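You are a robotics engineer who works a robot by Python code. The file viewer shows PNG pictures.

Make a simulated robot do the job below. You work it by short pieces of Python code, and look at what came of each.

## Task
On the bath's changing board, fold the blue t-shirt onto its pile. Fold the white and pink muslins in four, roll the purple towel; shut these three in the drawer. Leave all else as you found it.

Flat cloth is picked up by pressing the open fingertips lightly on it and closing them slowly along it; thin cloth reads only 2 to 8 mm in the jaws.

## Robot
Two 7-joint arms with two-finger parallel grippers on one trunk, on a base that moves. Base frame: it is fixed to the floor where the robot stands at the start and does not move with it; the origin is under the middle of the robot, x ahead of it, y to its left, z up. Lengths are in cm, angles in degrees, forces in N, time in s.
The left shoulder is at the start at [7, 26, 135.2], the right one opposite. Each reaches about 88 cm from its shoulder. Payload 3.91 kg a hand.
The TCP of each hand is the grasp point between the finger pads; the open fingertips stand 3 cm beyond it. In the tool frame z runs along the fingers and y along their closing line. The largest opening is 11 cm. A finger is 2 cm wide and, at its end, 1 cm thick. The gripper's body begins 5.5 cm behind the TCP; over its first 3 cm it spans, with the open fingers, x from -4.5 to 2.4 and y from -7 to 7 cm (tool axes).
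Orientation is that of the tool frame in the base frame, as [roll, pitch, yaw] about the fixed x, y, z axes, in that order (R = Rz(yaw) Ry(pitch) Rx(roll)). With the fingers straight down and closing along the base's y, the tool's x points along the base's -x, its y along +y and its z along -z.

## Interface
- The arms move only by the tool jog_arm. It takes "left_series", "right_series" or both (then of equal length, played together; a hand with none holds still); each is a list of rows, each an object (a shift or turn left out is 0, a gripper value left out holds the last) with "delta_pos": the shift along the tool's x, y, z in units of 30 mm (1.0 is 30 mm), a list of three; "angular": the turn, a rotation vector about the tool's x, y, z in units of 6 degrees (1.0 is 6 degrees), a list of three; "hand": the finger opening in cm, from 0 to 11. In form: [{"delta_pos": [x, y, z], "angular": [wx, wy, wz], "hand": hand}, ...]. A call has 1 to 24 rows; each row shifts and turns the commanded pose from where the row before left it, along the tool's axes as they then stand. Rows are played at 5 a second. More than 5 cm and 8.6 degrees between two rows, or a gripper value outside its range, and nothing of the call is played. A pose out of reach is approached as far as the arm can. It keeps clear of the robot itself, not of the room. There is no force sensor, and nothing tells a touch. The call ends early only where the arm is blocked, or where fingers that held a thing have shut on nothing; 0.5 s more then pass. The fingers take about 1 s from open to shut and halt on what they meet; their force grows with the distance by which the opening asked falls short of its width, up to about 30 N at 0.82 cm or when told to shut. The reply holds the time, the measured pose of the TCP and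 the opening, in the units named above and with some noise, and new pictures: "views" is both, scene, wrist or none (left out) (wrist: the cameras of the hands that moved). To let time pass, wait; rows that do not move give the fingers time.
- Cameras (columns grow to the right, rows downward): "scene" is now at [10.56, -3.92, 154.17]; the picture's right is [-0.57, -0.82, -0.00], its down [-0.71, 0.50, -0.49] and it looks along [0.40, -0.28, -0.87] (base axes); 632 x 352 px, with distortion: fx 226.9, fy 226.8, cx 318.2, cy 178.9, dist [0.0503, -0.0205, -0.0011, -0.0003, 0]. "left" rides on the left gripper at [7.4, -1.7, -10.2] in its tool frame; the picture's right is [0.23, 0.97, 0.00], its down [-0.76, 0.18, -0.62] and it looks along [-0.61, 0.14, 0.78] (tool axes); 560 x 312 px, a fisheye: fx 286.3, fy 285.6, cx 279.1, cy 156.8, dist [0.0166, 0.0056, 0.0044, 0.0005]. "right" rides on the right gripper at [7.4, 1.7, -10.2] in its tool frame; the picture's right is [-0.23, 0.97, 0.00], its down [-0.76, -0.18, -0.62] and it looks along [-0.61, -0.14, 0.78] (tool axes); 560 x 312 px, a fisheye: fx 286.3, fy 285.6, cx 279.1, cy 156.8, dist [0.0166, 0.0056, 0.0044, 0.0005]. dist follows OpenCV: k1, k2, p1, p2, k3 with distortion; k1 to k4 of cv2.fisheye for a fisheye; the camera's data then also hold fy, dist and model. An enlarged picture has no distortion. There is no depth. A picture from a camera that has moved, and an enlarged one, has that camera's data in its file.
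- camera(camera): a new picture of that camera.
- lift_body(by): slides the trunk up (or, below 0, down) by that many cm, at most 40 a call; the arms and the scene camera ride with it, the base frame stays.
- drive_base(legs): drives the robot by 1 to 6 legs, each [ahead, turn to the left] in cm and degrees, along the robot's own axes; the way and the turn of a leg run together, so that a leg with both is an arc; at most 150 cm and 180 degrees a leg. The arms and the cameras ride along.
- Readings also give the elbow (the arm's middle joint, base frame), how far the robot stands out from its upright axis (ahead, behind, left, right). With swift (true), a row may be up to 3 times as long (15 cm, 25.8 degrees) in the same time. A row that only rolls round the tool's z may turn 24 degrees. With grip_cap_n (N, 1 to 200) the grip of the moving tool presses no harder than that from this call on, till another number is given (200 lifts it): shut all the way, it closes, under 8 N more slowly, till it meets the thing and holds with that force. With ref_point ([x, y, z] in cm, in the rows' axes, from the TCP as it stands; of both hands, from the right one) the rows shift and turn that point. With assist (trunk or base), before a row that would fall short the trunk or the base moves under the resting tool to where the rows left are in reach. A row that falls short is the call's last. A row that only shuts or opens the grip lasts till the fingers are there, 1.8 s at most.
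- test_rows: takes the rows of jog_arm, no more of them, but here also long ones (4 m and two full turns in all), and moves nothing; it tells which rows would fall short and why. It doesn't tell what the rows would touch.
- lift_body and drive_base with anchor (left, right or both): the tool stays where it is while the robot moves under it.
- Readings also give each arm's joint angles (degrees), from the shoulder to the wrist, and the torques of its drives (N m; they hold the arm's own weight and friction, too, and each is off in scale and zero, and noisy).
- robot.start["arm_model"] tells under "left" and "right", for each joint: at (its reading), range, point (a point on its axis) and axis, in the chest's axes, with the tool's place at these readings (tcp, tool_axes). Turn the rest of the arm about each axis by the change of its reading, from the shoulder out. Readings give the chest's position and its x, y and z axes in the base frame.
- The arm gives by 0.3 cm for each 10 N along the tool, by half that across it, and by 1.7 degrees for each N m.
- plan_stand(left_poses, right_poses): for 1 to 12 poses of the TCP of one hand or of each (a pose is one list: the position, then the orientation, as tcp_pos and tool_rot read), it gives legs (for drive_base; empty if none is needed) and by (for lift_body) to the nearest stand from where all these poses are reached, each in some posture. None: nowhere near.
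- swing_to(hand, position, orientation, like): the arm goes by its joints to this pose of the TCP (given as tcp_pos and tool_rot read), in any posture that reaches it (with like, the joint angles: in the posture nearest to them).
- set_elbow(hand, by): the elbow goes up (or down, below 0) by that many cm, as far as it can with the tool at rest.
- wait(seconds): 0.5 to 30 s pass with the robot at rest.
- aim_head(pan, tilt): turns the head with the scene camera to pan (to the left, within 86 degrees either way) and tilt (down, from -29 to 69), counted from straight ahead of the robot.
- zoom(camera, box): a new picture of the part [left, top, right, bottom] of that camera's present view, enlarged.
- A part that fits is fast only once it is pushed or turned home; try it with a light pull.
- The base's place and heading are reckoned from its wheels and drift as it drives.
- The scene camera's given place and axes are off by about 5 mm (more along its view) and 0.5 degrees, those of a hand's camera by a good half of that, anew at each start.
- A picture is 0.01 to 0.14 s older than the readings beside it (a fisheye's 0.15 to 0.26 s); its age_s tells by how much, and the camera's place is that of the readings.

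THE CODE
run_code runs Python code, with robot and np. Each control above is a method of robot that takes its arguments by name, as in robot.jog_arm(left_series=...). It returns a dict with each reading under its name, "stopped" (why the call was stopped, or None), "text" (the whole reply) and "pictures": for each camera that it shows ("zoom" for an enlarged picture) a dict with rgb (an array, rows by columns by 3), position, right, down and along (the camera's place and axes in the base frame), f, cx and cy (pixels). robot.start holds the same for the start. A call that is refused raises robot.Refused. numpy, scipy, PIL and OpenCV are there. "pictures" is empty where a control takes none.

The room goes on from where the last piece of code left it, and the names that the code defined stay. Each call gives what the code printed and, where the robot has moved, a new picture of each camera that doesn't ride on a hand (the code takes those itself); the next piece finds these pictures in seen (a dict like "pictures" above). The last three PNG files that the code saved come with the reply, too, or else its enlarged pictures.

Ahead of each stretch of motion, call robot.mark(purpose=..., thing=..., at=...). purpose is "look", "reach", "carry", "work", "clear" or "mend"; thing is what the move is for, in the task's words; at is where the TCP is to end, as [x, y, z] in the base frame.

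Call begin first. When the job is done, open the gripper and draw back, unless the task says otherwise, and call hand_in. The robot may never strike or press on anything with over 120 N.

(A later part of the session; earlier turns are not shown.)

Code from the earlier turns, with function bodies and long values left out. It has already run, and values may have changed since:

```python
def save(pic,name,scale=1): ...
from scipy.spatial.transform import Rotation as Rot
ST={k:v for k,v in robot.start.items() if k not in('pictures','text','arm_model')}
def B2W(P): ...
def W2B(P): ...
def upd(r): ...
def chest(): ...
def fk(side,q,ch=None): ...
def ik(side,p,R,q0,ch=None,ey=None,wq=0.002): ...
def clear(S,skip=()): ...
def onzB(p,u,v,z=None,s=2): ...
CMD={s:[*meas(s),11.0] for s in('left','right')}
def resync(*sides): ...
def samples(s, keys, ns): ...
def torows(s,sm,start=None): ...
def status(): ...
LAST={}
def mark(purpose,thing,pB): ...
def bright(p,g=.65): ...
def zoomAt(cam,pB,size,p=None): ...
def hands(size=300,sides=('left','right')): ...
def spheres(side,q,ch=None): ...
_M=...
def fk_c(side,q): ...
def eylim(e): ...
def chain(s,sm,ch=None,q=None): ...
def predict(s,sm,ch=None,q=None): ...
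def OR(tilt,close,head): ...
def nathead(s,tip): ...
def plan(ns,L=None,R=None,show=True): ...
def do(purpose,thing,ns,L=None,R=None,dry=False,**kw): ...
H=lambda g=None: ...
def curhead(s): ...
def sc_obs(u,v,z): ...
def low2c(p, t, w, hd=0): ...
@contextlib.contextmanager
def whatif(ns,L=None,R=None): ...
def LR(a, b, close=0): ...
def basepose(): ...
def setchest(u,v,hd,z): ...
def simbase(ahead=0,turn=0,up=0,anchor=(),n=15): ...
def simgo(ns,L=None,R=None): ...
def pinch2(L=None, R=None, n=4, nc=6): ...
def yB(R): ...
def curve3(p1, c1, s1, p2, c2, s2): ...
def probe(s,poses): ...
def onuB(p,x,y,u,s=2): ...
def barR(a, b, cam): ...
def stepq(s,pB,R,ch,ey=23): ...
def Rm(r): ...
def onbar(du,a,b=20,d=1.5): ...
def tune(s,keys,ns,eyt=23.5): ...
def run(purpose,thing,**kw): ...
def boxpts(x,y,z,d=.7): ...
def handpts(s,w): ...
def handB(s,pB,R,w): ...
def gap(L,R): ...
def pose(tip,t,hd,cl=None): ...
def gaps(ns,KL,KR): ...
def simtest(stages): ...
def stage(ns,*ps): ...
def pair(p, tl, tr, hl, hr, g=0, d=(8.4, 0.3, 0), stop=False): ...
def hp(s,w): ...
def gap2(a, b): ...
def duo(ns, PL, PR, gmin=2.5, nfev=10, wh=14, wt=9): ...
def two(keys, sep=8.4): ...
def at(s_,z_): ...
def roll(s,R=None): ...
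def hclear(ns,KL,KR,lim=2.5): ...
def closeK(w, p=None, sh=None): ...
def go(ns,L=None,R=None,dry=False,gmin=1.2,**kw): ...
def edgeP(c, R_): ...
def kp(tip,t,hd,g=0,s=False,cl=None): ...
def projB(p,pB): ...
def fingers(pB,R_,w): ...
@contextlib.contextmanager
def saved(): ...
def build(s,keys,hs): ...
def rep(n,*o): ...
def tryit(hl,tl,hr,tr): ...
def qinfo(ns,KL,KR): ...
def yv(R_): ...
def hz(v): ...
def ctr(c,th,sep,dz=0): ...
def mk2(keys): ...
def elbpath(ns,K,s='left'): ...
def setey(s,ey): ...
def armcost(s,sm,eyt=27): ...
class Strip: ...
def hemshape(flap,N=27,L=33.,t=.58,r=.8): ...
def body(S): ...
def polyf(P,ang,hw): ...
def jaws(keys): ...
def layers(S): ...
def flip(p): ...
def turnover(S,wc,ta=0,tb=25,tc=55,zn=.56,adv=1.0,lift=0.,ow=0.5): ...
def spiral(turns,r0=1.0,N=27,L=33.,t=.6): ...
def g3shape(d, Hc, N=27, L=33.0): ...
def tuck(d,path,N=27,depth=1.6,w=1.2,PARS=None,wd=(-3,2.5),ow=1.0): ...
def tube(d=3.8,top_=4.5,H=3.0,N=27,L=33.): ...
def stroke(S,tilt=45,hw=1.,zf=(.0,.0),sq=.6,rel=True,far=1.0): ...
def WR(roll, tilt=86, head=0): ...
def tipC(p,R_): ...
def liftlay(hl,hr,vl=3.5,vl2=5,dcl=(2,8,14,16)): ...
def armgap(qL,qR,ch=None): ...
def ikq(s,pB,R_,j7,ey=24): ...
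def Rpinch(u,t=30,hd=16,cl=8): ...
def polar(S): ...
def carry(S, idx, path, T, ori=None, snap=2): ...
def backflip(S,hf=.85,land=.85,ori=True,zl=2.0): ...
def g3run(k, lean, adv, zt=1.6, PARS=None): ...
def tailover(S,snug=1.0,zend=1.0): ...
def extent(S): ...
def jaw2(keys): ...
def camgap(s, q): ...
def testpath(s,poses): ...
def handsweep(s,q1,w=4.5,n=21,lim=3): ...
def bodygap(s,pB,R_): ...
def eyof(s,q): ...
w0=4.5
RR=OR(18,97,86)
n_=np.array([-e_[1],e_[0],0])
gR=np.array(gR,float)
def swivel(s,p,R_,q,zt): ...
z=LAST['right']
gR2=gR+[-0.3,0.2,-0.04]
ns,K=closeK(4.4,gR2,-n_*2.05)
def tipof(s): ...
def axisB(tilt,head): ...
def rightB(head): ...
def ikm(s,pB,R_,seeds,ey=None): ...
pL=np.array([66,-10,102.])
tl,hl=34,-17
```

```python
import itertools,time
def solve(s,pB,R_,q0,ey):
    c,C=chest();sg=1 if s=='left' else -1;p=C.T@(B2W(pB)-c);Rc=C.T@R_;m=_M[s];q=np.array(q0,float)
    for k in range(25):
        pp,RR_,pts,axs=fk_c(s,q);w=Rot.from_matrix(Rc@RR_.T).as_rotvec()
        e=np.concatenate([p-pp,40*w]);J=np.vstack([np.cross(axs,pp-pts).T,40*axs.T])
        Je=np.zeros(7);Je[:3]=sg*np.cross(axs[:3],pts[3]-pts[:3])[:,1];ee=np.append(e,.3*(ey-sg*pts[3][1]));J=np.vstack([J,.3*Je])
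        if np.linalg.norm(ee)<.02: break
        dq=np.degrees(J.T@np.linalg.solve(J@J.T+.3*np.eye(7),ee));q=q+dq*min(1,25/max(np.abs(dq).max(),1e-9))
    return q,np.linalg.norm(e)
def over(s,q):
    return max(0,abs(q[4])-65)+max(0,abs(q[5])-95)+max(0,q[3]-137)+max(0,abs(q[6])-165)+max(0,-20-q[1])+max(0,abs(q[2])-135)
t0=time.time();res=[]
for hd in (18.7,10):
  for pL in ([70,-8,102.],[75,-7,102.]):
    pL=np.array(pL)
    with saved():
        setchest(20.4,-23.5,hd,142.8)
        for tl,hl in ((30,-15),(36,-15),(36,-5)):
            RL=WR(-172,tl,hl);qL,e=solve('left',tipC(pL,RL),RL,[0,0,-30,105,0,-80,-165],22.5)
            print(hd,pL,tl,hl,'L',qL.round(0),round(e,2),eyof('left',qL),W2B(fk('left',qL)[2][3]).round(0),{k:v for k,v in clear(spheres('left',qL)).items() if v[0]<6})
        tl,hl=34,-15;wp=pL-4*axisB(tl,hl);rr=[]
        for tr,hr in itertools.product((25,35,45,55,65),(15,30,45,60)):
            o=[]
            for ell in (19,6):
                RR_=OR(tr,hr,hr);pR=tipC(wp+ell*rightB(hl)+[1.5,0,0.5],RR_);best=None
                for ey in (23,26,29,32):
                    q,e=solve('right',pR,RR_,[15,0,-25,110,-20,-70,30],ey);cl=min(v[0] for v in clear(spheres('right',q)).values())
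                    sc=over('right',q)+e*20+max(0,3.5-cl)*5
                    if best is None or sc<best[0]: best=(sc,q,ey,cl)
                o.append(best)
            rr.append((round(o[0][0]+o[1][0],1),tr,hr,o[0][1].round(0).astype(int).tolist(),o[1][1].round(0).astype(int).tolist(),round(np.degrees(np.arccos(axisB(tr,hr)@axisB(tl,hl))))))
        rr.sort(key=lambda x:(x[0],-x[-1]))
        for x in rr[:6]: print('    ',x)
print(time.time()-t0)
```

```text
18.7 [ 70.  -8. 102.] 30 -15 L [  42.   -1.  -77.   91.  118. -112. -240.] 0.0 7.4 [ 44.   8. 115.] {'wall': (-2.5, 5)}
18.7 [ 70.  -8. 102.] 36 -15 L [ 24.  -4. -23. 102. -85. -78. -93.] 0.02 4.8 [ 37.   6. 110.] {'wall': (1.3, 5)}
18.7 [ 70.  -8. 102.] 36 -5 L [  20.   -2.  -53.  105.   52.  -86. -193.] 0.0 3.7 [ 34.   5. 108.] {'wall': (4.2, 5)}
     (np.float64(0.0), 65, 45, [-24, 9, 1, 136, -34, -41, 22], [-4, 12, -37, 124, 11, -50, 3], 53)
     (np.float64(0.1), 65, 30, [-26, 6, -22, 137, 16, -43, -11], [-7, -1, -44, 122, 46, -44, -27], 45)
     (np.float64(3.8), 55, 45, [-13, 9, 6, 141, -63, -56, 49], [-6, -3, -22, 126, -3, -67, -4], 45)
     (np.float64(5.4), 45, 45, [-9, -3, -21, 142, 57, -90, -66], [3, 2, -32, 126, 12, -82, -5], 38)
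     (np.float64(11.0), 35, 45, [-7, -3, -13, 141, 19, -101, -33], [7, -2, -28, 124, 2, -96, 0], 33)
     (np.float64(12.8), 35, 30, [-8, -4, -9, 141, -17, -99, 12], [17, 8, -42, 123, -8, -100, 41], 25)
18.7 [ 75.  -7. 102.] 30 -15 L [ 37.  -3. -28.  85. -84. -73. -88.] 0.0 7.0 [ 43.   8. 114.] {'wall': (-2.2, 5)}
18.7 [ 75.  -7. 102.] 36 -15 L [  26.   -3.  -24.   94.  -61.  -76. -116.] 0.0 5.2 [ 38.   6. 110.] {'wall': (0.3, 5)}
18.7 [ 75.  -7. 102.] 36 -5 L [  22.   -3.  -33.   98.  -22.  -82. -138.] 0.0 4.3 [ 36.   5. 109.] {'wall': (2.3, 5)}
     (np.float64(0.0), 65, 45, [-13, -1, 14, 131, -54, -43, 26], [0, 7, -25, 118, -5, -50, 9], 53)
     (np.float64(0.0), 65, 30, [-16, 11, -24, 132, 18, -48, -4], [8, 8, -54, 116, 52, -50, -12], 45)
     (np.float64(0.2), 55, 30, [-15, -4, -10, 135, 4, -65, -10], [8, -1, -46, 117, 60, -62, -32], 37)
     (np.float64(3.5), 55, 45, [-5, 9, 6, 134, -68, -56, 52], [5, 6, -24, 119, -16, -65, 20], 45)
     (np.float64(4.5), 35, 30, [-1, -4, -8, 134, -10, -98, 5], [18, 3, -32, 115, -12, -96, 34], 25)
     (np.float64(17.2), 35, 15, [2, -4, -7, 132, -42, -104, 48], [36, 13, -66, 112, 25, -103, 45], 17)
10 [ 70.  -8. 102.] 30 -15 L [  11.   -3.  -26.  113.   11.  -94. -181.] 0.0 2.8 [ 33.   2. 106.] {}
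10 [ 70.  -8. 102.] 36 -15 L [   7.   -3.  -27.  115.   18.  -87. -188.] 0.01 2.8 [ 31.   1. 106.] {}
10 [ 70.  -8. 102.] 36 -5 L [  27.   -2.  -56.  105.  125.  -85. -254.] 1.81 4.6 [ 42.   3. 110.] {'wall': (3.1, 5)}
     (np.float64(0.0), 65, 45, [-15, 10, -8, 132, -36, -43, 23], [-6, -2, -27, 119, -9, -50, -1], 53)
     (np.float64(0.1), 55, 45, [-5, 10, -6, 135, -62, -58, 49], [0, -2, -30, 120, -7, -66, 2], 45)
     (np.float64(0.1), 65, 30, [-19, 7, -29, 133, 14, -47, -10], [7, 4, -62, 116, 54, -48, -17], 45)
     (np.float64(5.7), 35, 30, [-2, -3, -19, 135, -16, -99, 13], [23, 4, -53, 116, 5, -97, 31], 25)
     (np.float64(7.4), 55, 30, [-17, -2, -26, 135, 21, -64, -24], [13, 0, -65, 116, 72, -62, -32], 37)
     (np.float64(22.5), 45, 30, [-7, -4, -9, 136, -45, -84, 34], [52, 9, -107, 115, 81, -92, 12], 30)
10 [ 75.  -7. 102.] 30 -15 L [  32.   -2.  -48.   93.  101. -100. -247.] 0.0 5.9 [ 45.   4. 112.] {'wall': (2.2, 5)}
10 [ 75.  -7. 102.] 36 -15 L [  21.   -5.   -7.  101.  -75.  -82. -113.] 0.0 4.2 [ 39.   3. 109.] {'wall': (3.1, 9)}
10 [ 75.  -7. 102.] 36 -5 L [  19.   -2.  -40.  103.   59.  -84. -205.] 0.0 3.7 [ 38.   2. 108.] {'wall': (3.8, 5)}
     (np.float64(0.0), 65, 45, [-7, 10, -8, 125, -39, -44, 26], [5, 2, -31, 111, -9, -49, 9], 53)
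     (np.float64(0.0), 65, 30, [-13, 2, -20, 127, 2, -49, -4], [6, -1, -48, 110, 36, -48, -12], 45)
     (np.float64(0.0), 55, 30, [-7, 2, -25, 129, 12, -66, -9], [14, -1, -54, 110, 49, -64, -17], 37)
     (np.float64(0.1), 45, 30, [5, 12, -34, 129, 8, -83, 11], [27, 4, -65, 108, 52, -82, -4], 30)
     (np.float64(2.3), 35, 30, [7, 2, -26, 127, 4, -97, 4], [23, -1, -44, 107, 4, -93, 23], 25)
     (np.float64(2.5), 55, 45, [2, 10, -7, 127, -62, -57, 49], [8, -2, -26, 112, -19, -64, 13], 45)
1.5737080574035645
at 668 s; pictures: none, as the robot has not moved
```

```python
def wrapP(): 
    p,R_,w=CMD['left'];return W2B(p-1.0*R_[:,2])
def simrows(ns,KL,KR,show=True,every=3):
    SM={s:(samples(s,K,ns) if K else [tuple(CMD[s])]*sum(ns)) for s,K in(('left',KL),('right',KR))};Qs={};o={}
    for s in SM:
        Qs[s],e,w=predict(s,SM[s]);o[s]=(round(e,2),w)
    if show:
        for i in sorted(set(list(range(every-1,sum(ns),every))+[sum(ns)-1])):
            a,b=SM['left'][i],SM['right'][i];wl=W2B(a[0]-a[1][:,2]);tr=W2B(b[0]+3*b[1][:,2]);d=tr-wl;ax=W2B(a[1][:,2])
            print('  %2d L%s m%.0f R%s m%.0f elR%s d%.1f ax%.1f gap%.1f arm%.1f'%(i,Qs['left'][i].round(0).astype(int).tolist(),eyof('left',Qs['left'][i]),Qs['right'][i].round(0).astype(int).tolist(),eyof('right',Qs['right'][i]),W2B(fk('right',Qs['right'][i])[2][3]).round(0),np.linalg.norm(d),d@ax,gap2(a,b),armgap(Qs['left'][i],Qs['right'][i])[0]))
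        print('  ',o,'steps',[(round(max(np.linalg.norm(r['delta_pos']) for r in torows(s,SM[s]))*3,1),round(max(np.linalg.norm(r['angular']) for r in torows(s,SM[s]))*6,1)) for s in SM])
    for s in SM: ST[s+'_joint angles']=Qs[s][-1].tolist();CMD[s]=list(SM[s][-1])
def simelbow(s,by):
    q=np.array(ST[s+'_joint angles'],float);z0=fk(s,q)[2][3][2];wc=99
    for t in np.linspace(0,1,7)[1:]:
        q,e=swivel(s,CMD[s][0],CMD[s][1],q,z0+by*t);wc=min(wc,min(v[0] for k,v in clear(spheres(s,q)[:-2]).items()))
    ST[s+'_joint angles']=q.tolist();print('  elbow',q.round(0),round(e,2),W2B(fk(s,q)[2][3]).round(0),'m',eyof(s,q),'clear',wc,'arm',armgap(ST['left_joint angles'],ST['right_joint angles']))
def WK(tip,roll,tilt,head,g=None,s=False):
    R_=WR(roll,tilt,head);k=(tipC(tip,R_),R_,g);return k+('s',) if s else k
with saved():
    simrows([7],None,[WK([58.5,1,92],11,25,75)])
    simbase(0,0,5.5,('left',));print(tipof('right').round(1))
    simbase(0,-9,0,('left',));print(tipof('right').round(1),W2B(CMD['right'][1][:,2]),np.linalg.norm(tipof('right')-wrapP()))
    print(np.round(ST['right_joint angles']),W2B(fk('right',np.array(ST['right_joint angles']))[2][3]).round(0),eyof('left',np.array(ST['left_joint angles'])))
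    for by in (0,-6,-10):
      with saved():
        if by: simelbow('right',by)
        simrows([9,12],[WK([68,-16,87],-172,68,-12),WK([73,-8,102],-172,38,-12)],[WK([69,-16,108],20,45,55),WK([68.5,-27,106],30,55,40)])
```

```text
2 L[-3, 0, -68, 73, 37, 6, -163] m4 R[50, -4, -80, 73, -60, -42, 70] m6 elR[ 61. -31. 113.] d24.2 ax-3.5 gap4.4 arm6.0
   5 L[-3, 0, -68, 73, 37, 6, -163] m4 R[50, 0, -75, 89, -72, -48, 87] m9 elR[ 62. -33. 114.] d23.2 ax-4.2 gap3.9 arm6.2
   6 L[-3, 0, -68, 73, 37, 6, -163] m4 R[51, 0, -74, 91, -74, -49, 91] m9 elR[ 63. -34. 114.] d23.2 ax-4.4 gap4.3 arm6.5
   {'left': (np.float64(0.0), {'board': (2.5, 14)}), 'right': (np.float64(0.0), {})} steps [(np.float64(0.0), np.float64(0.0)), (np.float64(2.2), np.float64(2.4))]
base [ 20.4 -23.5  18.7 142.8] ikerr 0.01 {'left': [-2, -5, -65, 54, 36, 18, -157]} {('left', 'board'): (1.4, 17)}
[58.6  0.9 97.5]
base [ 20.4 -23.5   9.7 142.8] ikerr 0.0 {'left': [-4, -2, -61, 59, 41, 17, -156]} {('left', 'board'): (1.4, 17)}
[61.9 -5.4 97.5] [ 0.17  0.39 -0.91] 21.049084943599244
[ 51.   0. -74.  91. -74. -49.  91.] [ 61. -40. 119.] 2.0
   2 L[-3, 1, -61, 65, 39, 9, -157] m4 R[51, 7, -71, 101, -74, -50, 92] m14 elR[ 62. -45. 120.] d20.1 ax-0.8 gap8.0 arm12.0
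   5 L[0, 4, -60, 73, 36, -2, -158] m6 R[52, 17, -67, 113, -70, -51, 89] m20 elR[ 62. -51. 121.] d20.5 ax-1.5 gap8.0 arm13.3
   8 L[2, 7, -58, 81, 32, -14, -159] m8 R[49, 24, -64, 120, -64, -53, 83] m25 elR[ 61. -56. 121.] d20.1 ax-3.0 gap8.0 arm13.7
  11 L[5, 11, -56, 92, 27, -30, -160] m11 R[43, 30, -62, 125, -55, -57, 73] m27 elR[ 59. -60. 119.] d17.2 ax-4.2 gap8.0 arm12.7
  14 L[9, 13, -51, 103, 19, -52, -158] m12 R[34, 35, -59, 128, -39, -60, 55] m28 elR[ 54. -64. 117.] d15.5 ax-3.7 gap7.4 arm11.6
  17 L[11, 9, -37, 109, -3, -71, -150] m10 R[23, 38, -54, 130, -21, -61, 33] m28 elR[ 49. -67. 115.] d17.1 ax-1.5 gap8.0 arm12.5
  20 L[10, -2, -20, 111, -18, -83, -155] m4 R[16, 39, -51, 131, -10, -59, 20] m28 elR[ 45. -68. 113.] d19.6 ax0.6 gap8.0 arm14.9
   {'left': (np.float64(0.01), {'wall': (1.7, 7), 'board': (2.4, 14)}), 'right': (np.float64(0.0), {'post': (-6.0, 4), 'glass': (-6.0, 5)})} steps [(np.float64(2.0), np.float64(3.1)), (np.float64(2.3), np.float64(2.9))]
  elbow [ 39.  -3. -56.  89. -83. -61.  79.] 0.26 [ 55. -39. 115.] m 5.8 clear 6.2 arm (10.7, 15, 15)
   2 L[-3, 1, -61, 65, 39, 9, -157] m4 R[43, 4, -59, 100, -82, -56, 86] m12 elR[ 58. -44. 116.] d20.1 ax-0.8 gap8.0 arm12.0
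   5 L[0, 4, -60, 73, 36, -2, -158] m6 R[43, 13, -54, 112, -81, -55, 85] m17 elR[ 59. -49. 117.] d20.5 ax-1.5 gap8.0 arm13.3
   8 L[2, 7, -58, 81, 32, -14, -159] m8 R[40, 20, -49, 120, -75, -55, 79] m21 elR[ 58. -54. 116.] d20.1 ax-3.0 gap8.0 arm13.7
  11 L[5, 11, -56, 92, 27, -30, -160] m11 R[34, 25, -46, 125, -67, -59, 70] m23 elR[ 55. -58. 115.] d17.2 ax-4.2 gap8.0 arm12.7
  14 L[9, 13, -51, 103, 19, -52, -158] m12 R[24, 29, -42, 128, -53, -61, 52] m24 elR[ 50. -61. 112.] d15.5 ax-3.7 gap7.4 arm11.6
  17 L[11, 9, -37, 109, -3, -71, -150] m10 R[13, 30, -36, 130, -37, -61, 32] m24 elR[ 44. -63. 110.] d17.1 ax-1.5 gap8.0 arm12.5
  20 L[10, -2, -20, 111, -18, -83, -155] m4 R[5, 29, -31, 131, -28, -60, 19] m23 elR[ 40. -64. 109.] d19.6 ax0.6 gap8.0 arm14.9
   {'left': (np.float64(0.01), {'wall': (1.7, 7), 'board': (2.4, 14)}), 'right': (np.float64(0.0), {'post': (-6.0, 5), 'glass': (-6.0, 5)})} steps [(np.float64(2.0), np.float64(3.1)), (np.float64(2.3), np.float64(2.9))]
  elbow [ 32.  -6. -46.  87. -83. -68.  68.] 1.01 [ 52. -38. 112.] m 3.1 clear 6.3 arm (10.2, 15, 15)
   2 L[-3, 1, -61, 65, 39, 9, -157] m4 R[44, 5, -61, 100, -81, -55, 87] m12 elR[ 59. -44. 117.] d20.1 ax-0.8 gap8.0 arm12.0
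   5 L[0, 4, -60, 73, 36, -2, -158] m6 R[44, 13, -56, 112, -79, -54, 85] m18 elR[ 60. -50. 117.] d20.5 ax-1.5 gap8.0 arm13.3
   8 L[2, 7, -58, 81, 32, -14, -159] m8 R[41, 20, -52, 120, -74, -55, 80] m22 elR[ 59. -54. 117.] d20.1 ax-3.0 gap8.0 arm13.7
  11 L[5, 11, -56, 92, 27, -30, -160] m11 R[35, 26, -49, 125, -65, -58, 70] m24 elR[ 56. -58. 115.] d17.2 ax-4.2 gap8.0 arm12.7
  14 L[9, 13, -51, 103, 19, -52, -158] m12 R[25, 30, -44, 128, -51, -61, 53] m25 elR[ 51. -62. 113.] d15.5 ax-3.7 gap7.4 arm11.6
  17 L[11, 9, -37, 109, -3, -71, -150] m10 R[14, 31, -38, 130, -35, -61, 32] m24 elR[ 45. -64. 111.] d17.1 ax-1.5 gap8.0 arm12.5
  20 L[10, -2, -20, 111, -18, -83, -155] m4 R[7, 31, -34, 131, -25, -60, 19] m24 elR[ 41. -65. 110.] d19.6 ax0.6 gap8.0 arm14.9
   {'left': (np.float64(0.01), {'wall': (1.7, 7), 'board': (2.4, 14)}), 'right': (np.float64(0.0), {'post': (-6.0, 5), 'glass': (-6.0, 5)})} steps [(np.float64(2.0), np.float64(3.1)), (np.float64(2.3), np.float64(2.9))]
at 668 s; pictures: none, as the robot has not moved
```

```python
def simrows(ns,KL,KR,show=True,every=3):
    SM={s:(samples(s,K,ns) if K else [tuple(CMD[s])]*sum(ns)) for s,K in(('left',KL),('right',KR))};Qs={};o={}
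    for s in SM:
        Qs[s],e,w=predict(s,SM[s]);o[s]=(round(float(e),2),w)
    if show:
        for i in sorted(set(list(range(every-1,sum(ns),every))+[sum(ns)-1])):
            a,b=SM['left'][i],SM['right'][i];wl=W2B(a[0]-a[1][:,2]);tr=W2B(b[0]+3*b[1][:,2]);d=tr-wl;ax=W2B(a[1][:,2])
            f=lambda s:'%s m%.0f el%s'%(Qs[s][i].round(0).astype(int).tolist(),eyof(s,Qs[s][i]),W2B(fk(s,Qs[s][i])[2][3]).round(0).astype(int).tolist())
            print('  %2d L%s R%s d%.1f ax%.1f gap%.1f arm%.1f'%(i,f('left') if KL else '',f('right') if KR else '',np.linalg.norm(d),d@ax,gap2(a,b),armgap(Qs['left'][i],Qs['right'][i])[0]))
        print('  ',o,'steps',[(round(float(max(np.linalg.norm(r['delta_pos']) for r in torows(s,SM[s])))*3,1),round(float(max(np.linalg.norm(r['angular']) for r in torows(s,SM[s])))*6,1)) for s in SM])
    for s in SM: ST[s+'_joint angles']=Qs[s][-1].tolist();CMD[s]=list(SM[s][-1])
def simswing(s,tip,R_,seed,ey):
    pB=tipC(tip,R_);q1,e=solve(s,pB,R_,seed,ey);q0=np.array(ST[s+'_joint angles'],float);o=[];worst={};oth='right' if s=='left' else 'left';gm=9
    for t in np.linspace(0,1,9):
        q=q0+(q1-q0)*t;p,Rq=fk(s,q)[:2];c=(p,Rq,CMD[s][2]);a,b=(c,tuple(CMD[oth])) if s=='left' else (tuple(CMD[oth]),c)
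        d=W2B(b[0]+3*b[1][:,2])-W2B(a[0]-a[1][:,2]);gm=min(gm,gap2(a,b))
        o.append('%s d%.0f ax%.0f m%.0f'%(W2B(p+3*Rq[:,2]).round(0).astype(int).tolist(),np.linalg.norm(d),d@W2B(a[1][:,2]),eyof(s,q)))
        for k,(dd,j) in clear(spheres(s,q)[:-2]).items():
            if dd<min(5,worst.get(k,(99,))[0]): worst[k]=(dd,j)
    print('  swing',s,q1.round(0),round(e,2),W2B(fk(s,q1)[2][3]).round(0),worst,'gap',round(gm,1));print('     ',' | '.join(o))
    ST[s+'_joint angles']=q1.tolist();CMD[s]=[B2W(pB),R_,CMD[s][2]];return pB,R_,q1
with saved():
    simrows([8],None,[WK([59,0,93],11,32,55)])
    simbase(0,0,5.5,('left',));simbase(0,-9,0,('left',));print(tipof('right').round(1),np.round(ST['right_joint angles']))
    with saved():
        simelbow('right',-9)
        simrows([9,12],[WK([69,-15,87],-172,68,-8),WK([73,-8,102],-172,38,-12)],[WK([70,-15,108],20,50,40),WK([68.5,-27,106],30,55,40)])
    print('--- swing variant')
    with saved():
        simrows([9],[WK([69,-16,86],-172,68,-8)],[WK([69,-8,105],15,45,45)])
        simswing('right',[68,-27,104],WR(30,55,40),[0,3,-15,125,-35,-60,30],25)
        simswing('left',[73,-8,102],WR(-172,38,-12),[10,-2,-20,111,-18,-83,-155],22.5)
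```

```text
2 L R[48, -3, -81, 76, -56, -47, 73] m7 el[60, -32, 112] d24.1 ax-3.3 gap3.0 arm4.9
   5 L R[45, 1, -74, 93, -67, -62, 95] m9 el[60, -35, 111] d22.8 ax-3.7 gap2.3 arm3.9
   7 L R[43, 0, -69, 98, -77, -68, 108] m8 el[60, -35, 110] d22.7 ax-3.8 gap2.9 arm4.6
   {'left': (0.0, {'board': (2.5, 14)}), 'right': (0.0, {})} steps [(0.0, 0.0), (2.1, 5.4)]
base [ 20.4 -23.5  18.7 142.8] ikerr 0.01 {'left': [-2, -5, -65, 54, 36, 18, -157]} {('left', 'board'): (1.4, 17)}
base [ 20.4 -23.5   9.7 142.8] ikerr 0.0 {'left': [-4, -2, -61, 59, 41, 17, -156]} {('left', 'board'): (1.4, 17)}
[62.3 -6.5 98.5] [ 43.   0. -69.  98. -77. -68. 108.]
  elbow [ 15.  -3. -52. 104.  -8. -85.  14.] 0.0 [ 42. -42. 107.] m 1.9 clear 6.7 arm (8.9, 15, 15)
   2 L[-3, 0, -60, 65, 40, 9, -157] m4 el[23, 1, 105] R[16, 0, -49, 110, -8, -84, 13] m4 el[43, -44, 107] d20.4 ax-0.3 gap8.0 arm9.6
   5 L[0, 2, -58, 72, 37, -2, -158] m5 el[25, 3, 105] R[15, 3, -43, 116, -11, -81, 8] m6 el[43, -46, 107] d20.7 ax-1.1 gap8.0 arm11.9
   8 L[2, 5, -56, 79, 34, -14, -159] m7 el[26, 5, 105] R[10, 3, -33, 121, -15, -78, 2] m6 el[41, -46, 106] d20.1 ax-2.9 gap8.0 arm11.8
  11 L[4, 9, -54, 90, 30, -30, -161] m10 el[27, 7, 105] R[2, -3, -18, 125, -30, -74, -2] m3 el[35, -44, 105] d17.0 ax-4.5 gap8.0 arm10.9
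  14 L[8, 11, -50, 102, 23, -52, -161] m11 el[29, 9, 106] R[0, -6, -3, 128, -60, -70, 11] m2 el[34, -43, 105] d15.3 ax-4.1 gap7.1 arm9.8
  17 L[11, 8, -37, 109, 2, -71, -155] m10 el[32, 8, 106] R[-1, -1, 0, 130, -66, -64, 17] m6 el[34, -47, 105] d17.0 ax-1.7 gap8.0 arm12.1
  20 L[10, -2, -21, 111, -12, -83, -160] m4 el[33, 2, 106] R[-2, 2, 2, 131, -67, -60, 16] m8 el[34, -49, 105] d19.6 ax0.6 gap8.0 arm14.9
   {'left': (0.01, {'wall': (2.6, 7), 'board': (2.3, 14)}), 'right': (0.01, {})} steps [(1.9, 3.1), (2.1, 2.6)]
--- swing variant
   2 L[-3, 0, -60, 66, 39, 8, -157] m4 el[23, 1, 105] R[45, 3, -70, 101, -72, -68, 104] m11 el[59, -43, 117] d20.3 ax-1.3 gap6.7 arm8.2
   5 L[0, 2, -58, 72, 37, -4, -159] m5 el[25, 3, 105] R[48, 8, -72, 105, -62, -67, 96] m14 el[60, -45, 118] d19.6 ax-2.9 gap6.8 arm8.1
   8 L[2, 3, -57, 76, 35, -12, -159] m6 el[26, 4, 105] R[50, 11, -74, 107, -54, -66, 90] m16 el[62, -47, 119] d19.4 ax-4.1 gap7.2 arm8.5
   {'left': (0.01, {'board': (2.3, 14)}), 'right': (0.01, {'post': (1.3, 4), 'glass': (0.8, 4)})} steps [(1.5, 1.8), (1.3, 1.9)]
  swing right [ -7.  -2.   4. 128. -59. -58.   2.] 0.0 [ 30. -47. 105.] {'post': (1.3, 4), 'glass': (0.8, 4)} gap 7.2
      [69, -8, 105] d19 ax-4 m16 | [67, -6, 107] d22 ax-7 m15 | [66, -6, 109] d24 ax-9 m13 | [66, -6, 110] d25 ax-9 m11 | [67, -8, 111] d24 ax-8 m9 | [68, -11, 110] d23 ax-7 m7 | [69, -16, 109] d22 ax-5 m6 | [69, -21, 107] d20 ax-3 m6 | [68, -27, 104] d20 ax-2 m5
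  swing left [  10.   -3.  -26.  111.   14.  -83. -182.] 0.01 [ 33.   1. 106.] {} gap 7.4
      [69, -16, 86] d20 ax-2 m6 | [71, -15, 87] d19 ax-5 m6 | [72, -15, 89] d18 ax-6 m5 | [73, -14, 91] d17 ax-7 m5 | [74, -13, 93] d17 ax-6 m4 | [74, -12, 95] d17 ax-5 m4 | [74, -11, 97] d17 ax-3 m4 | [74, -9, 100] d18 ax-1 m3 | [73, -8, 102] d20 ax2 m3
at 668 s; pictures: none, as the robot has not moved
```

```python
def orbit(tipL,tl,hl,phi,d,ax=-1):
    a=axisB(tl,hl);lf=-rightB(hl);up=np.cross(a,lf);wp=np.array(tipL,float)-4*a;ph=np.radians(phi)
    return wp+d*(np.cos(ph)*lf+np.sin(ph)*up)+ax*a
for by,hr in ((-8,35),(-7,32)):
  with saved():
    simrows([8],None,[WK([59,0,93],11,32,55)],show=False)
    simbase(0,0,5.5,('left',));simbase(0,-9,0,('left',));print(tipof('right').round(1))
    simelbow('right',by)
    L1=([66,-18,86],70,-8);L2=([71,-14,93],54,-8);L3=([73,-9,102],38,-10)
    R1=orbit(*L1,85,20,-2);R2=orbit(*L2,135,17.8,-2);R3=orbit(*L3,178,16.5,-1);print(R1.round(1),R2.round(1),R3.round(1))
    KL=[WK(p,-172,t,h_) for p,t,h_ in(L1,L2,L3)];KR=[WK(R1,15,42,45),WK(R2,25,52,hr+3),WK(R3,30,55,hr)]
    simrows([7,8,8],KL,KR,every=2)
```

```text
base [ 20.4 -23.5  18.7 142.8] ikerr 0.01 {'left': [-2, -5, -65, 54, 36, 18, -157]} {('left', 'board'): (1.4, 17)}
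base [ 20.4 -23.5   9.7 142.8] ikerr 0.0 {'left': [-4, -2, -61, 59, 41, 17, -156]} {('left', 'board'): (1.4, 17)}
[62.3 -6.5 98.5]
  elbow [ 18.  -4. -45. 102. -47. -84.  48.] 0.0 [ 45. -41. 108.] m 2.1 clear 6.7 arm (8.9, 15, 15)
[ 67.4 -16.4 106.8] [ 71.8 -26.8 106.7] [ 67.6 -24.8 106.3]
   1 L[-4, -1, -61, 63, 41, 12, -157] m3 el[22, 0, 105] R[14, -6, -36, 107, -52, -86, 42] m0 el[42, -40, 107] d20.5 ax-0.4 gap8.0 arm9.8
   3 L[-3, 0, -60, 68, 40, 5, -159] m4 el[23, 1, 105] R[7, -7, -31, 116, -22, -88, 5] m-0 el[38, -41, 106] d20.5 ax-0.9 gap8.0 arm12.0
   5 L[-2, 1, -59, 73, 39, -3, -160] m4 el[24, 2, 105] R[5, -7, -31, 122, 5, -89, -25] m-0 el[36, -41, 106] d20.5 ax-1.7 gap8.0 arm13.3
   7 L[0, 3, -58, 78, 37, -11, -162] m6 el[24, 3, 105] R[3, -7, -31, 125, 28, -88, -50] m-0 el[35, -41, 106] d19.4 ax-2.2 gap8.0 arm12.5
   9 L[1, 4, -57, 84, 35, -21, -164] m6 el[25, 4, 105] R[7, -7, -34, 126, 69, -87, -88] m-0 el[38, -41, 106] d18.4 ax-2.2 gap8.0 arm12.3
  11 L[3, 5, -55, 90, 34, -31, -165] m7 el[26, 5, 105] R[6, -9, -26, 128, 69, -88, -97] m-1 el[37, -40, 106] d18.2 ax-2.1 gap8.0 arm13.6
  13 L[5, 6, -53, 95, 32, -41, -167] m8 el[28, 5, 105] R[5, -10, -22, 130, 69, -89, -103] m-1 el[37, -39, 106] d18.2 ax-2.0 gap8.0 arm13.6
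  15 L[7, 6, -51, 99, 30, -51, -168] m8 el[29, 6, 105] R[5, -10, -22, 131, 69, -88, -104] m-2 el[36, -39, 106] d17.4 ax-2.1 gap8.0 arm12.5
  17 L[10, 6, -47, 104, 27, -62, -168] m8 el[31, 6, 106] R[3, -9, -26, 133, 69, -85, -103] m-1 el[35, -40, 106] d16.5 ax-2.2 gap8.0 arm11.2
  19 L[11, 5, -42, 108, 20, -73, -168] m8 el[32, 6, 106] R[0, -9, -29, 134, 69, -81, -102] m-1 el[33, -40, 106] d16.1 ax-1.9 gap8.0 arm11.1
  21 L[12, 2, -35, 110, 15, -81, -170] m6 el[33, 5, 106] R[-2, -9, -31, 136, 69, -78, -102] m-1 el[32, -40, 106] d16.3 ax-1.3 gap8.0 arm11.5
  22 L[13, 1, -33, 110, 13, -83, -170] m5 el[34, 4, 106] R[-2, -9, -32, 136, 69, -78, -102] m-1 el[31, -40, 106] d16.5 ax-1.0 gap8.0 arm11.7
   {'left': (0.0, {'board': (2.5, 14)}), 'right': (2.98, {})} steps [(1.7, 2.4), (2.4, 1.8)]
base [ 20.4 -23.5  18.7 142.8] ikerr 0.01 {'left': [-2, -5, -65, 54, 36, 18, -157]} {('left', 'board'): (1.4, 17)}
base [ 20.4 -23.5   9.7 142.8] ikerr 0.0 {'left': [-4, -2, -61, 59, 41, 17, -156]} {('left', 'board'): (1.4, 17)}
[62.3 -6.5 98.5]
  elbow [ 22.  -4. -45. 100. -64. -83.  66.] 0.0 [ 47. -40. 109.] m 2.5 clear 6.7 arm (8.9, 15, 15)
[ 67.4 -16.4 106.8] [ 71.8 -26.8 106.7] [ 67.6 -24.8 106.3]
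   1 L[-4, -1, -61, 63, 41, 12, -157] m3 el[22, 0, 105] R[16, -8, -32, 105, -73, -86, 60] m-0 el[43, -39, 108] d20.5 ax-0.4 gap8.0 arm9.8
   3 L[-3, 0, -60, 68, 40, 5, -159] m4 el[23, 1, 105] R[7, -7, -32, 116, -22, -88, 4] m-0 el[37, -41, 106] d20.5 ax-0.8 gap8.0 arm12.0
   5 L[-2, 1, -59, 73, 39, -3, -160] m4 el[24, 2, 105] R[5, -7, -31, 122, 5, -89, -25] m-0 el[36, -41, 106] d20.5 ax-1.7 gap8.0 arm13.3
   7 L[0, 3, -58, 78, 37, -11, -162] m6 el[24, 3, 105] R[3, -7, -31, 125, 27, -88, -48] m-0 el[35, -41, 106] d19.4 ax-2.2 gap8.0 arm12.5
   9 L[1, 4, -57, 84, 35, -21, -164] m6 el[25, 4, 105] R[6, -7, -33, 126, 64, -86, -83] m-0 el[37, -41, 106] d18.4 ax-2.2 gap8.0 arm12.2
  11 L[3, 5, -55, 90, 34, -31, -165] m7 el[26, 5, 105] R[7, -8, -30, 128, 81, -86, -104] m-0 el[38, -40, 106] d18.2 ax-2.1 gap8.0 arm13.2
  13 L[5, 6, -53, 95, 32, -41, -167] m8 el[28, 5, 105] R[7, -9, -25, 130, 81, -86, -109] m-1 el[37, -40, 106] d18.2 ax-2.0 gap8.0 arm13.2
  15 L[7, 6, -51, 99, 30, -51, -168] m8 el[29, 6, 105] R[6, -9, -26, 131, 81, -85, -109] m-1 el[37, -40, 106] d17.4 ax-2.1 gap8.0 arm12.0
  17 L[10, 6, -47, 104, 27, -62, -168] m8 el[31, 6, 106] R[4, -9, -29, 132, 81, -82, -109] m-1 el[36, -40, 106] d16.5 ax-2.2 gap8.0 arm10.9
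  19 L[11, 5, -42, 108, 20, -73, -168] m8 el[32, 6, 106] R[2, -9, -32, 134, 81, -78, -109] m-1 el[34, -40, 106] d16.1 ax-1.9 gap8.0 arm10.9
  21 L[12, 2, -35, 110, 15, -81, -170] m6 el[33, 5, 106] R[27, 30, -84, 131, 63, -68, -27] m24 el[50, -61, 113] d16.3 ax-1.3 gap8.0 arm10.5
  22 L[13, 1, -33, 110, 13, -83, -170] m5 el[34, 4, 106] R[25, 28, -83, 132, 67, -68, -33] m23 el[49, -60, 112] d16.5 ax-1.0 gap8.0 arm10.9
   {'left': (0.0, {'board': (2.5, 14)}), 'right': (4.17, {'post': (-2.4, 5), 'glass': (0.7, 5)})} steps [(1.7, 2.4), (2.4, 1.9)]
at 668 s; pictures: none, as the robot has not moved
```

```python
import io,contextlib
def qcost(s,Q):
    c=0
    for q in Q:
        cl=min(v[0] for k,v in clear(spheres(s,q)[:-2]).items() if k!='board')
        c=max(c,max(0,abs(q[4])-62)/4+max(0,-q[5]-74)/2+max(0,q[3]-134)/1.5+max(0,3.5-eyof(s,q))+max(0,4.5-cl)*1.5)
    return c
L1=([66,-18,86],70,-8);L2=([71,-14,93],55,-8);L3=([73,-9,102],40,-10)
R1=orbit(*L1,85,20,-2);R2=orbit(*L2,135,17.8,-2);R3=orbit(*L3,178,16.5,-1)
def trial(x,show=False):
    t0_,h0,t1,h1,t2,h2,t3,h3,by=x
    with saved(), (contextlib.nullcontext() if show else contextlib.redirect_stdout(io.StringIO())):
        K=[WK([59.5,0,93],11,t0_,h0)];sm=samples('right',K,[5]);Q,_,_=chain('right',sm)
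        c=qcost('right',Q[2:])*0.5+max(0,3-min(gap2(tuple(CMD['left']),b) for b in sm[1::2]))*2+max(0,3-min(armgap(ST['left_joint angles'],q)[0] for q in Q[1::2]))*2
        if show: simrows([9],None,K)
        else: ST['right_joint angles']=Q[-1].tolist();CMD['right']=list(sm[-1])
        ST['left_joint angles']=[-4,-2,-61,59,41,17,-156];setchest(20.4,-23.5,9.7,142.8);CMD['right'][0],CMD['right'][1]=fk('right',ST['right_joint angles'])[:2]
        q=np.array(ST['right_joint angles']);z0=fk('right',q)[2][3][2]
        for t in (.5,1): q,e=swivel('right',CMD['right'][0],CMD['right'][1],q,z0+by*t)
        c+=e*10+qcost('right',[q]);ST['right_joint angles']=q.tolist()
        if show: print('elbow',q.round(0),eyof('right',q),tipof('right').round(1))
        KR=[WK(R1,15,t1,h1),WK(R2,25,t2,h2),WK(R3,30,t3,h3)];sm=samples('right',KR,[3,3,3]);Q,E,_=chain('right',sm);c+=qcost('right',Q)+E.max()*5
        if show: simrows([7,8,8],[WK(p,-172,t,h_) for p,t,h_ in(L1,L2,L3)],KR,every=2)
        return c+0.01*max(0,t3-55)
rng=np.random.default_rng(0);x=np.array([42,65,58,50,60,42,58,40,-8.]);c=trial(x);print(c);t0=time.time()
while time.time()-t0<25:
    y=x+rng.normal(0,1,9)*[4,4,4,4,4,4,3,3,1.2]*(rng.random(9)<.45);cy=trial(y)
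    if cy<c: x,c=y,cy
print(x.round(1),c);trial(x,True);xb=x.copy()
```

```text
21.25073156638092
[ 39.5  75.8  59.1  46.4  66.   28.5  52.2  33.5 -10. ] 0.010448394368797454
   2 L R[49, -2, -83, 74, -52, -40, 64] m8 el[61, -33, 113] d24.4 ax-3.0 gap4.4 arm5.7
   5 L R[48, 7, -80, 93, -49, -47, 69] m14 el[63, -39, 112] d23.0 ax-3.2 gap3.2 arm4.1
   8 L R[47, 13, -79, 103, -45, -50, 70] m17 el[63, -42, 112] d22.7 ax-3.4 gap3.0 arm4.1
   {'left': (0.0, {'board': (2.5, 14)}), 'right': (0.0, {})} steps [(0.0, 0.0), (1.9, 3.4)]
elbow [ 17.  -1. -36. 102. -60. -65.  35.] 4.3 [62.8 -6.5 98.5]
   1 L[-4, -1, -61, 63, 41, 12, -157] m3 el[22, 0, 105] R[15, 3, -36, 109, -54, -65, 33] m6 el[44, -46, 107] d20.5 ax-0.0 gap8.0 arm9.4
   3 L[-3, 0, -60, 68, 40, 5, -159] m4 el[23, 1, 105] R[11, 8, -36, 117, -40, -64, 27] m10 el[42, -50, 106] d20.5 ax-0.7 gap8.0 arm10.4
   5 L[-2, 1, -59, 73, 39, -3, -160] m4 el[24, 2, 105] R[7, 12, -36, 123, -22, -61, 15] m12 el[39, -53, 106] d20.5 ax-1.6 gap8.0 arm11.2
   7 L[0, 3, -58, 78, 37, -11, -162] m6 el[24, 3, 105] R[2, 13, -34, 125, -10, -58, 2] m13 el[37, -54, 106] d19.4 ax-2.2 gap7.8 arm10.6
   9 L[1, 4, -57, 84, 35, -20, -164] m6 el[25, 4, 105] R[-2, 13, -32, 126, -1, -55, -7] m13 el[34, -54, 105] d18.4 ax-2.3 gap8.0 arm10.6
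  11 L[3, 5, -55, 89, 34, -30, -165] m7 el[26, 5, 105] R[-5, 13, -29, 127, 5, -51, -14] m13 el[32, -55, 106] d18.2 ax-2.1 gap8.0 arm11.2
  13 L[5, 6, -53, 94, 32, -39, -166] m8 el[28, 5, 105] R[-7, 13, -28, 127, 8, -50, -19] m13 el[31, -55, 106] d18.1 ax-2.0 gap7.9 arm10.9
  15 L[7, 6, -51, 99, 31, -49, -168] m8 el[29, 6, 105] R[-7, 12, -28, 127, 10, -51, -23] m12 el[31, -54, 105] d17.5 ax-2.1 gap7.6 arm10.0
  17 L[9, 7, -48, 104, 27, -60, -168] m8 el[30, 7, 106] R[-6, 11, -28, 129, 10, -57, -26] m12 el[31, -54, 105] d16.5 ax-2.2 gap7.8 arm9.5
  19 L[11, 6, -43, 108, 21, -70, -168] m8 el[32, 7, 106] R[-5, 11, -29, 130, 9, -64, -26] m12 el[32, -54, 105] d16.1 ax-1.8 gap8.0 arm9.8
  21 L[12, 3, -36, 110, 15, -78, -169] m6 el[33, 5, 106] R[-4, 12, -31, 132, 6, -70, -24] m12 el[33, -54, 105] d16.3 ax-1.3 gap8.0 arm10.6
  22 L[12, 2, -34, 111, 14, -81, -170] m6 el[33, 5, 106] R[-3, 12, -32, 132, 5, -72, -22] m12 el[34, -54, 105] d16.5 ax-1.0 gap8.0 arm10.9
   {'left': (0.0, {'board': (2.5, 14)}), 'right': (0.0, {})} steps [(1.7, 2.3), (2.3, 4.6)]
at 668 s; pictures: none, as the robot has not moved
```

```python
K=[WK([59.5,0,93],11,39.5,75.8)]
mark('work','purple towel',K[0][0])
go([8],R=K)
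print(np.linalg.norm(tipof('right')-wrapP()))
hands(310)
```

```text
rows 8 max step 2.1 cm 3.8 deg
  right q [47, 13, -79, 103, -45, -50, 70] ikerr 0.00 dq 8 maxJ5 53 elb [ 63. -42. 112.] {}
  test: every row is in reach
L [ 57.92 -20.84  83.63] err [ 0.01  0.05 -0.09] 0.2 w 0.44 q [-3, 0, -68, 72, 37, 7, -163] elb [ 19.   1. 100.] {'board': (2.5, 14)}
R [59.05 -1.88 95.32] err [ 0.02 -0.03  0.01] 0.2 w 0.44 q [47, 13, -80, 103, -44, -50, 71] elb [ 64. -42. 112.] {}
  t 670.3 chest [ 20.41 -23.47 137.33]
22.740498472471586
at 670 s; pictures: scene, hands.png
```

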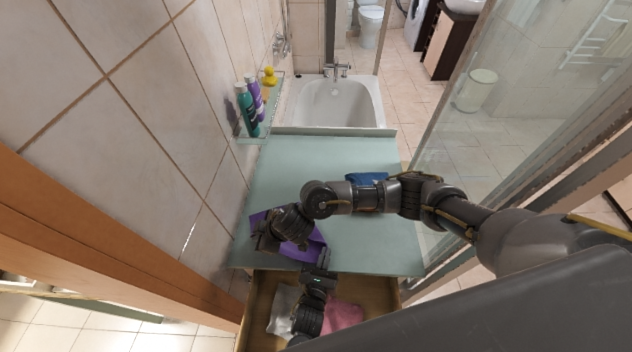

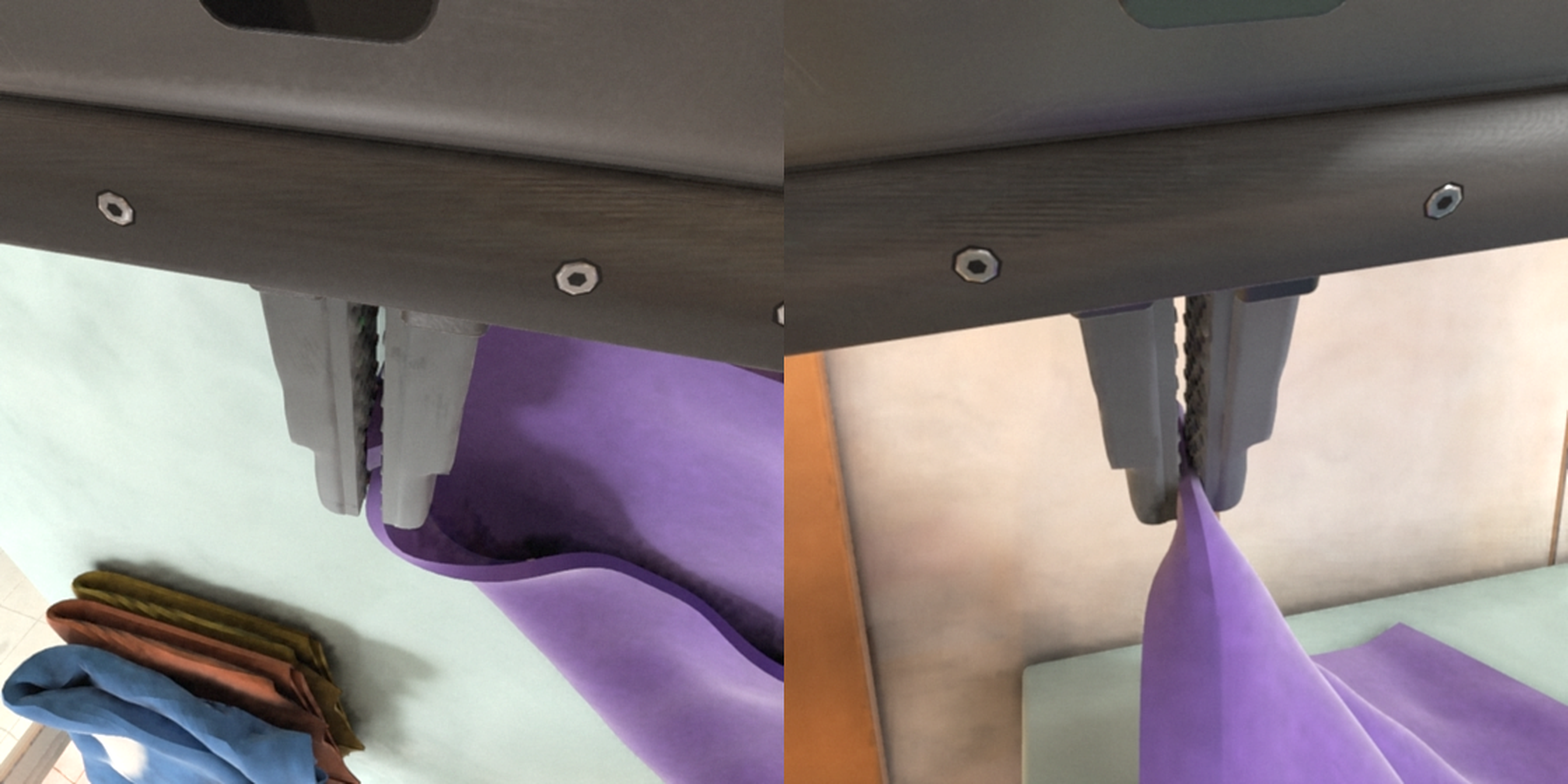

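```python
mark('work','purple towel',[61,-9,101])
r=upd(robot.lift_body(by=5.5,anchor='left'));print(r['stopped']);resync('right');status()
assert not r['stopped']
r=upd(robot.drive_base(legs=[[0,-9]],anchor='left'));print(r['stopped']);resync('right');status()
print(basepose(),tipof('right').round(1),eyof('left',np.array(ST['left_joint angles'])),CMD['right'][2],CMD['left'][2])
with saved(): simelbow('right',-10)
```

```text
None
L [ 57.96 -20.83  83.73] err [0.05 0.06 0.01] 0.3 w 0.44 q [-2, -6, -64, 54, 36, 19, -158] elb [ 21.  -3. 105.] {'board': (2.5, 14)}
R [ 59.05  -1.92 100.73] err [0. 0. 0.] 0.0 w 0.44 q [47, 13, -80, 103, -44, -50, 71] elb [ 64. -42. 118.] {}
  t 671.8 chest [ 20.4  -23.46 142.86]
None
L [ 57.9  -20.79  83.69] err [-0.01  0.09 -0.03] 0.3 w 0.44 q [-4, -2, -60, 59, 41, 17, -156] elb [ 22.  -1. 105.] {'board': (2.5, 14)}
R [ 61.94  -8.04 100.76] err [0. 0. 0.] 0.0 w 0.44 q [47, 13, -80, 103, -44, -50, 71] elb [ 60. -48. 118.] {'post': (0.6, 4), 'glass': (0.0, 5)}
  t 674.5 chest [ 20.41 -23.45 142.85]
(np.float64(20.212640180827798), np.float64(-23.76445195918445), np.float64(9.899999999999999)) [62.7 -6.3 98.4] 2.1 0.0 0.0
  elbow [ 18.  -1. -37. 101. -59. -65.  36.] 0.0 [ 45. -43. 108.] m 4.7 clear -0.0 arm (9.3, 15, 15)
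at 675 s; pictures: scene
```

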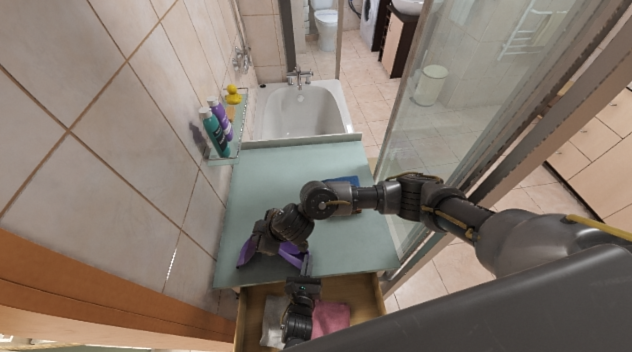

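```python
q=np.array(ST['right_joint angles'],float);z0=fk('right',q)[2][3][2]
for by in np.arange(0,-11,-1.):
    q,e=swivel('right',CMD['right'][0],CMD['right'][1],q,z0+by)
    print(by,W2B(fk('right',q)[2][3]).round(1),{k:v for k,v in clear(spheres('right',q)).items() if v[0]<5})
print({k:v for k,v in ST.items() if 'stand' in k or 'torq' in k})
z=zoomAt('scene',W2B(fk('right',np.array(ST['right_joint angles']))[2][3]),220);save(bright(z,.9),'elb.png',1.5)
hands(310)
```

```text
0.0 [ 60.1 -48.3 117.6] {'post': (0.6, 4), 'glass': (-0.0, 5)}
-1.0 [ 59.2 -48.3 116.6] {'post': (0.6, 4), 'glass': (-0.0, 5)}
-2.0 [ 58.2 -48.3 115.6] {'post': (0.6, 4), 'glass': (-0.0, 5)}
-3.0 [ 57.1 -48.2 114.6] {'post': (0.7, 4), 'glass': (0.1, 5)}
-4.0 [ 55.9 -48.  113.6] {'post': (0.8, 5), 'glass': (0.3, 5)}
-5.0 [ 54.7 -47.7 112.6] {'post': (1.1, 5), 'glass': (0.7, 5)}
-6.0 [ 53.3 -47.3 111.6] {'post': (1.5, 5), 'glass': (1.5, 5)}
-7.0 [ 51.7 -46.7 110.6] {'post': (2.1, 5), 'glass': (2.7, 5)}
-8.0 [ 49.9 -46.  109.6] {'post': (3.2, 5), 'glass': (4.3, 5)}
-9.0 [ 47.8 -44.9 108.6] {'post': (4.9, 5)}
-10.0 [ 45.  -43.3 107.6] {}
{'left_joint torques': [1.8, -7.38, -0.49, 7.21, 0.82, 1.28, -0.14], 'right_joint torques': [15.94, -3.31, 8.63, 6.46, 1.21, 0.05, 0.15], 'stands out': [47.0, 28.0, 32.0, 37.0]}
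at 675 s; pictures: elb.png, hands.png
```

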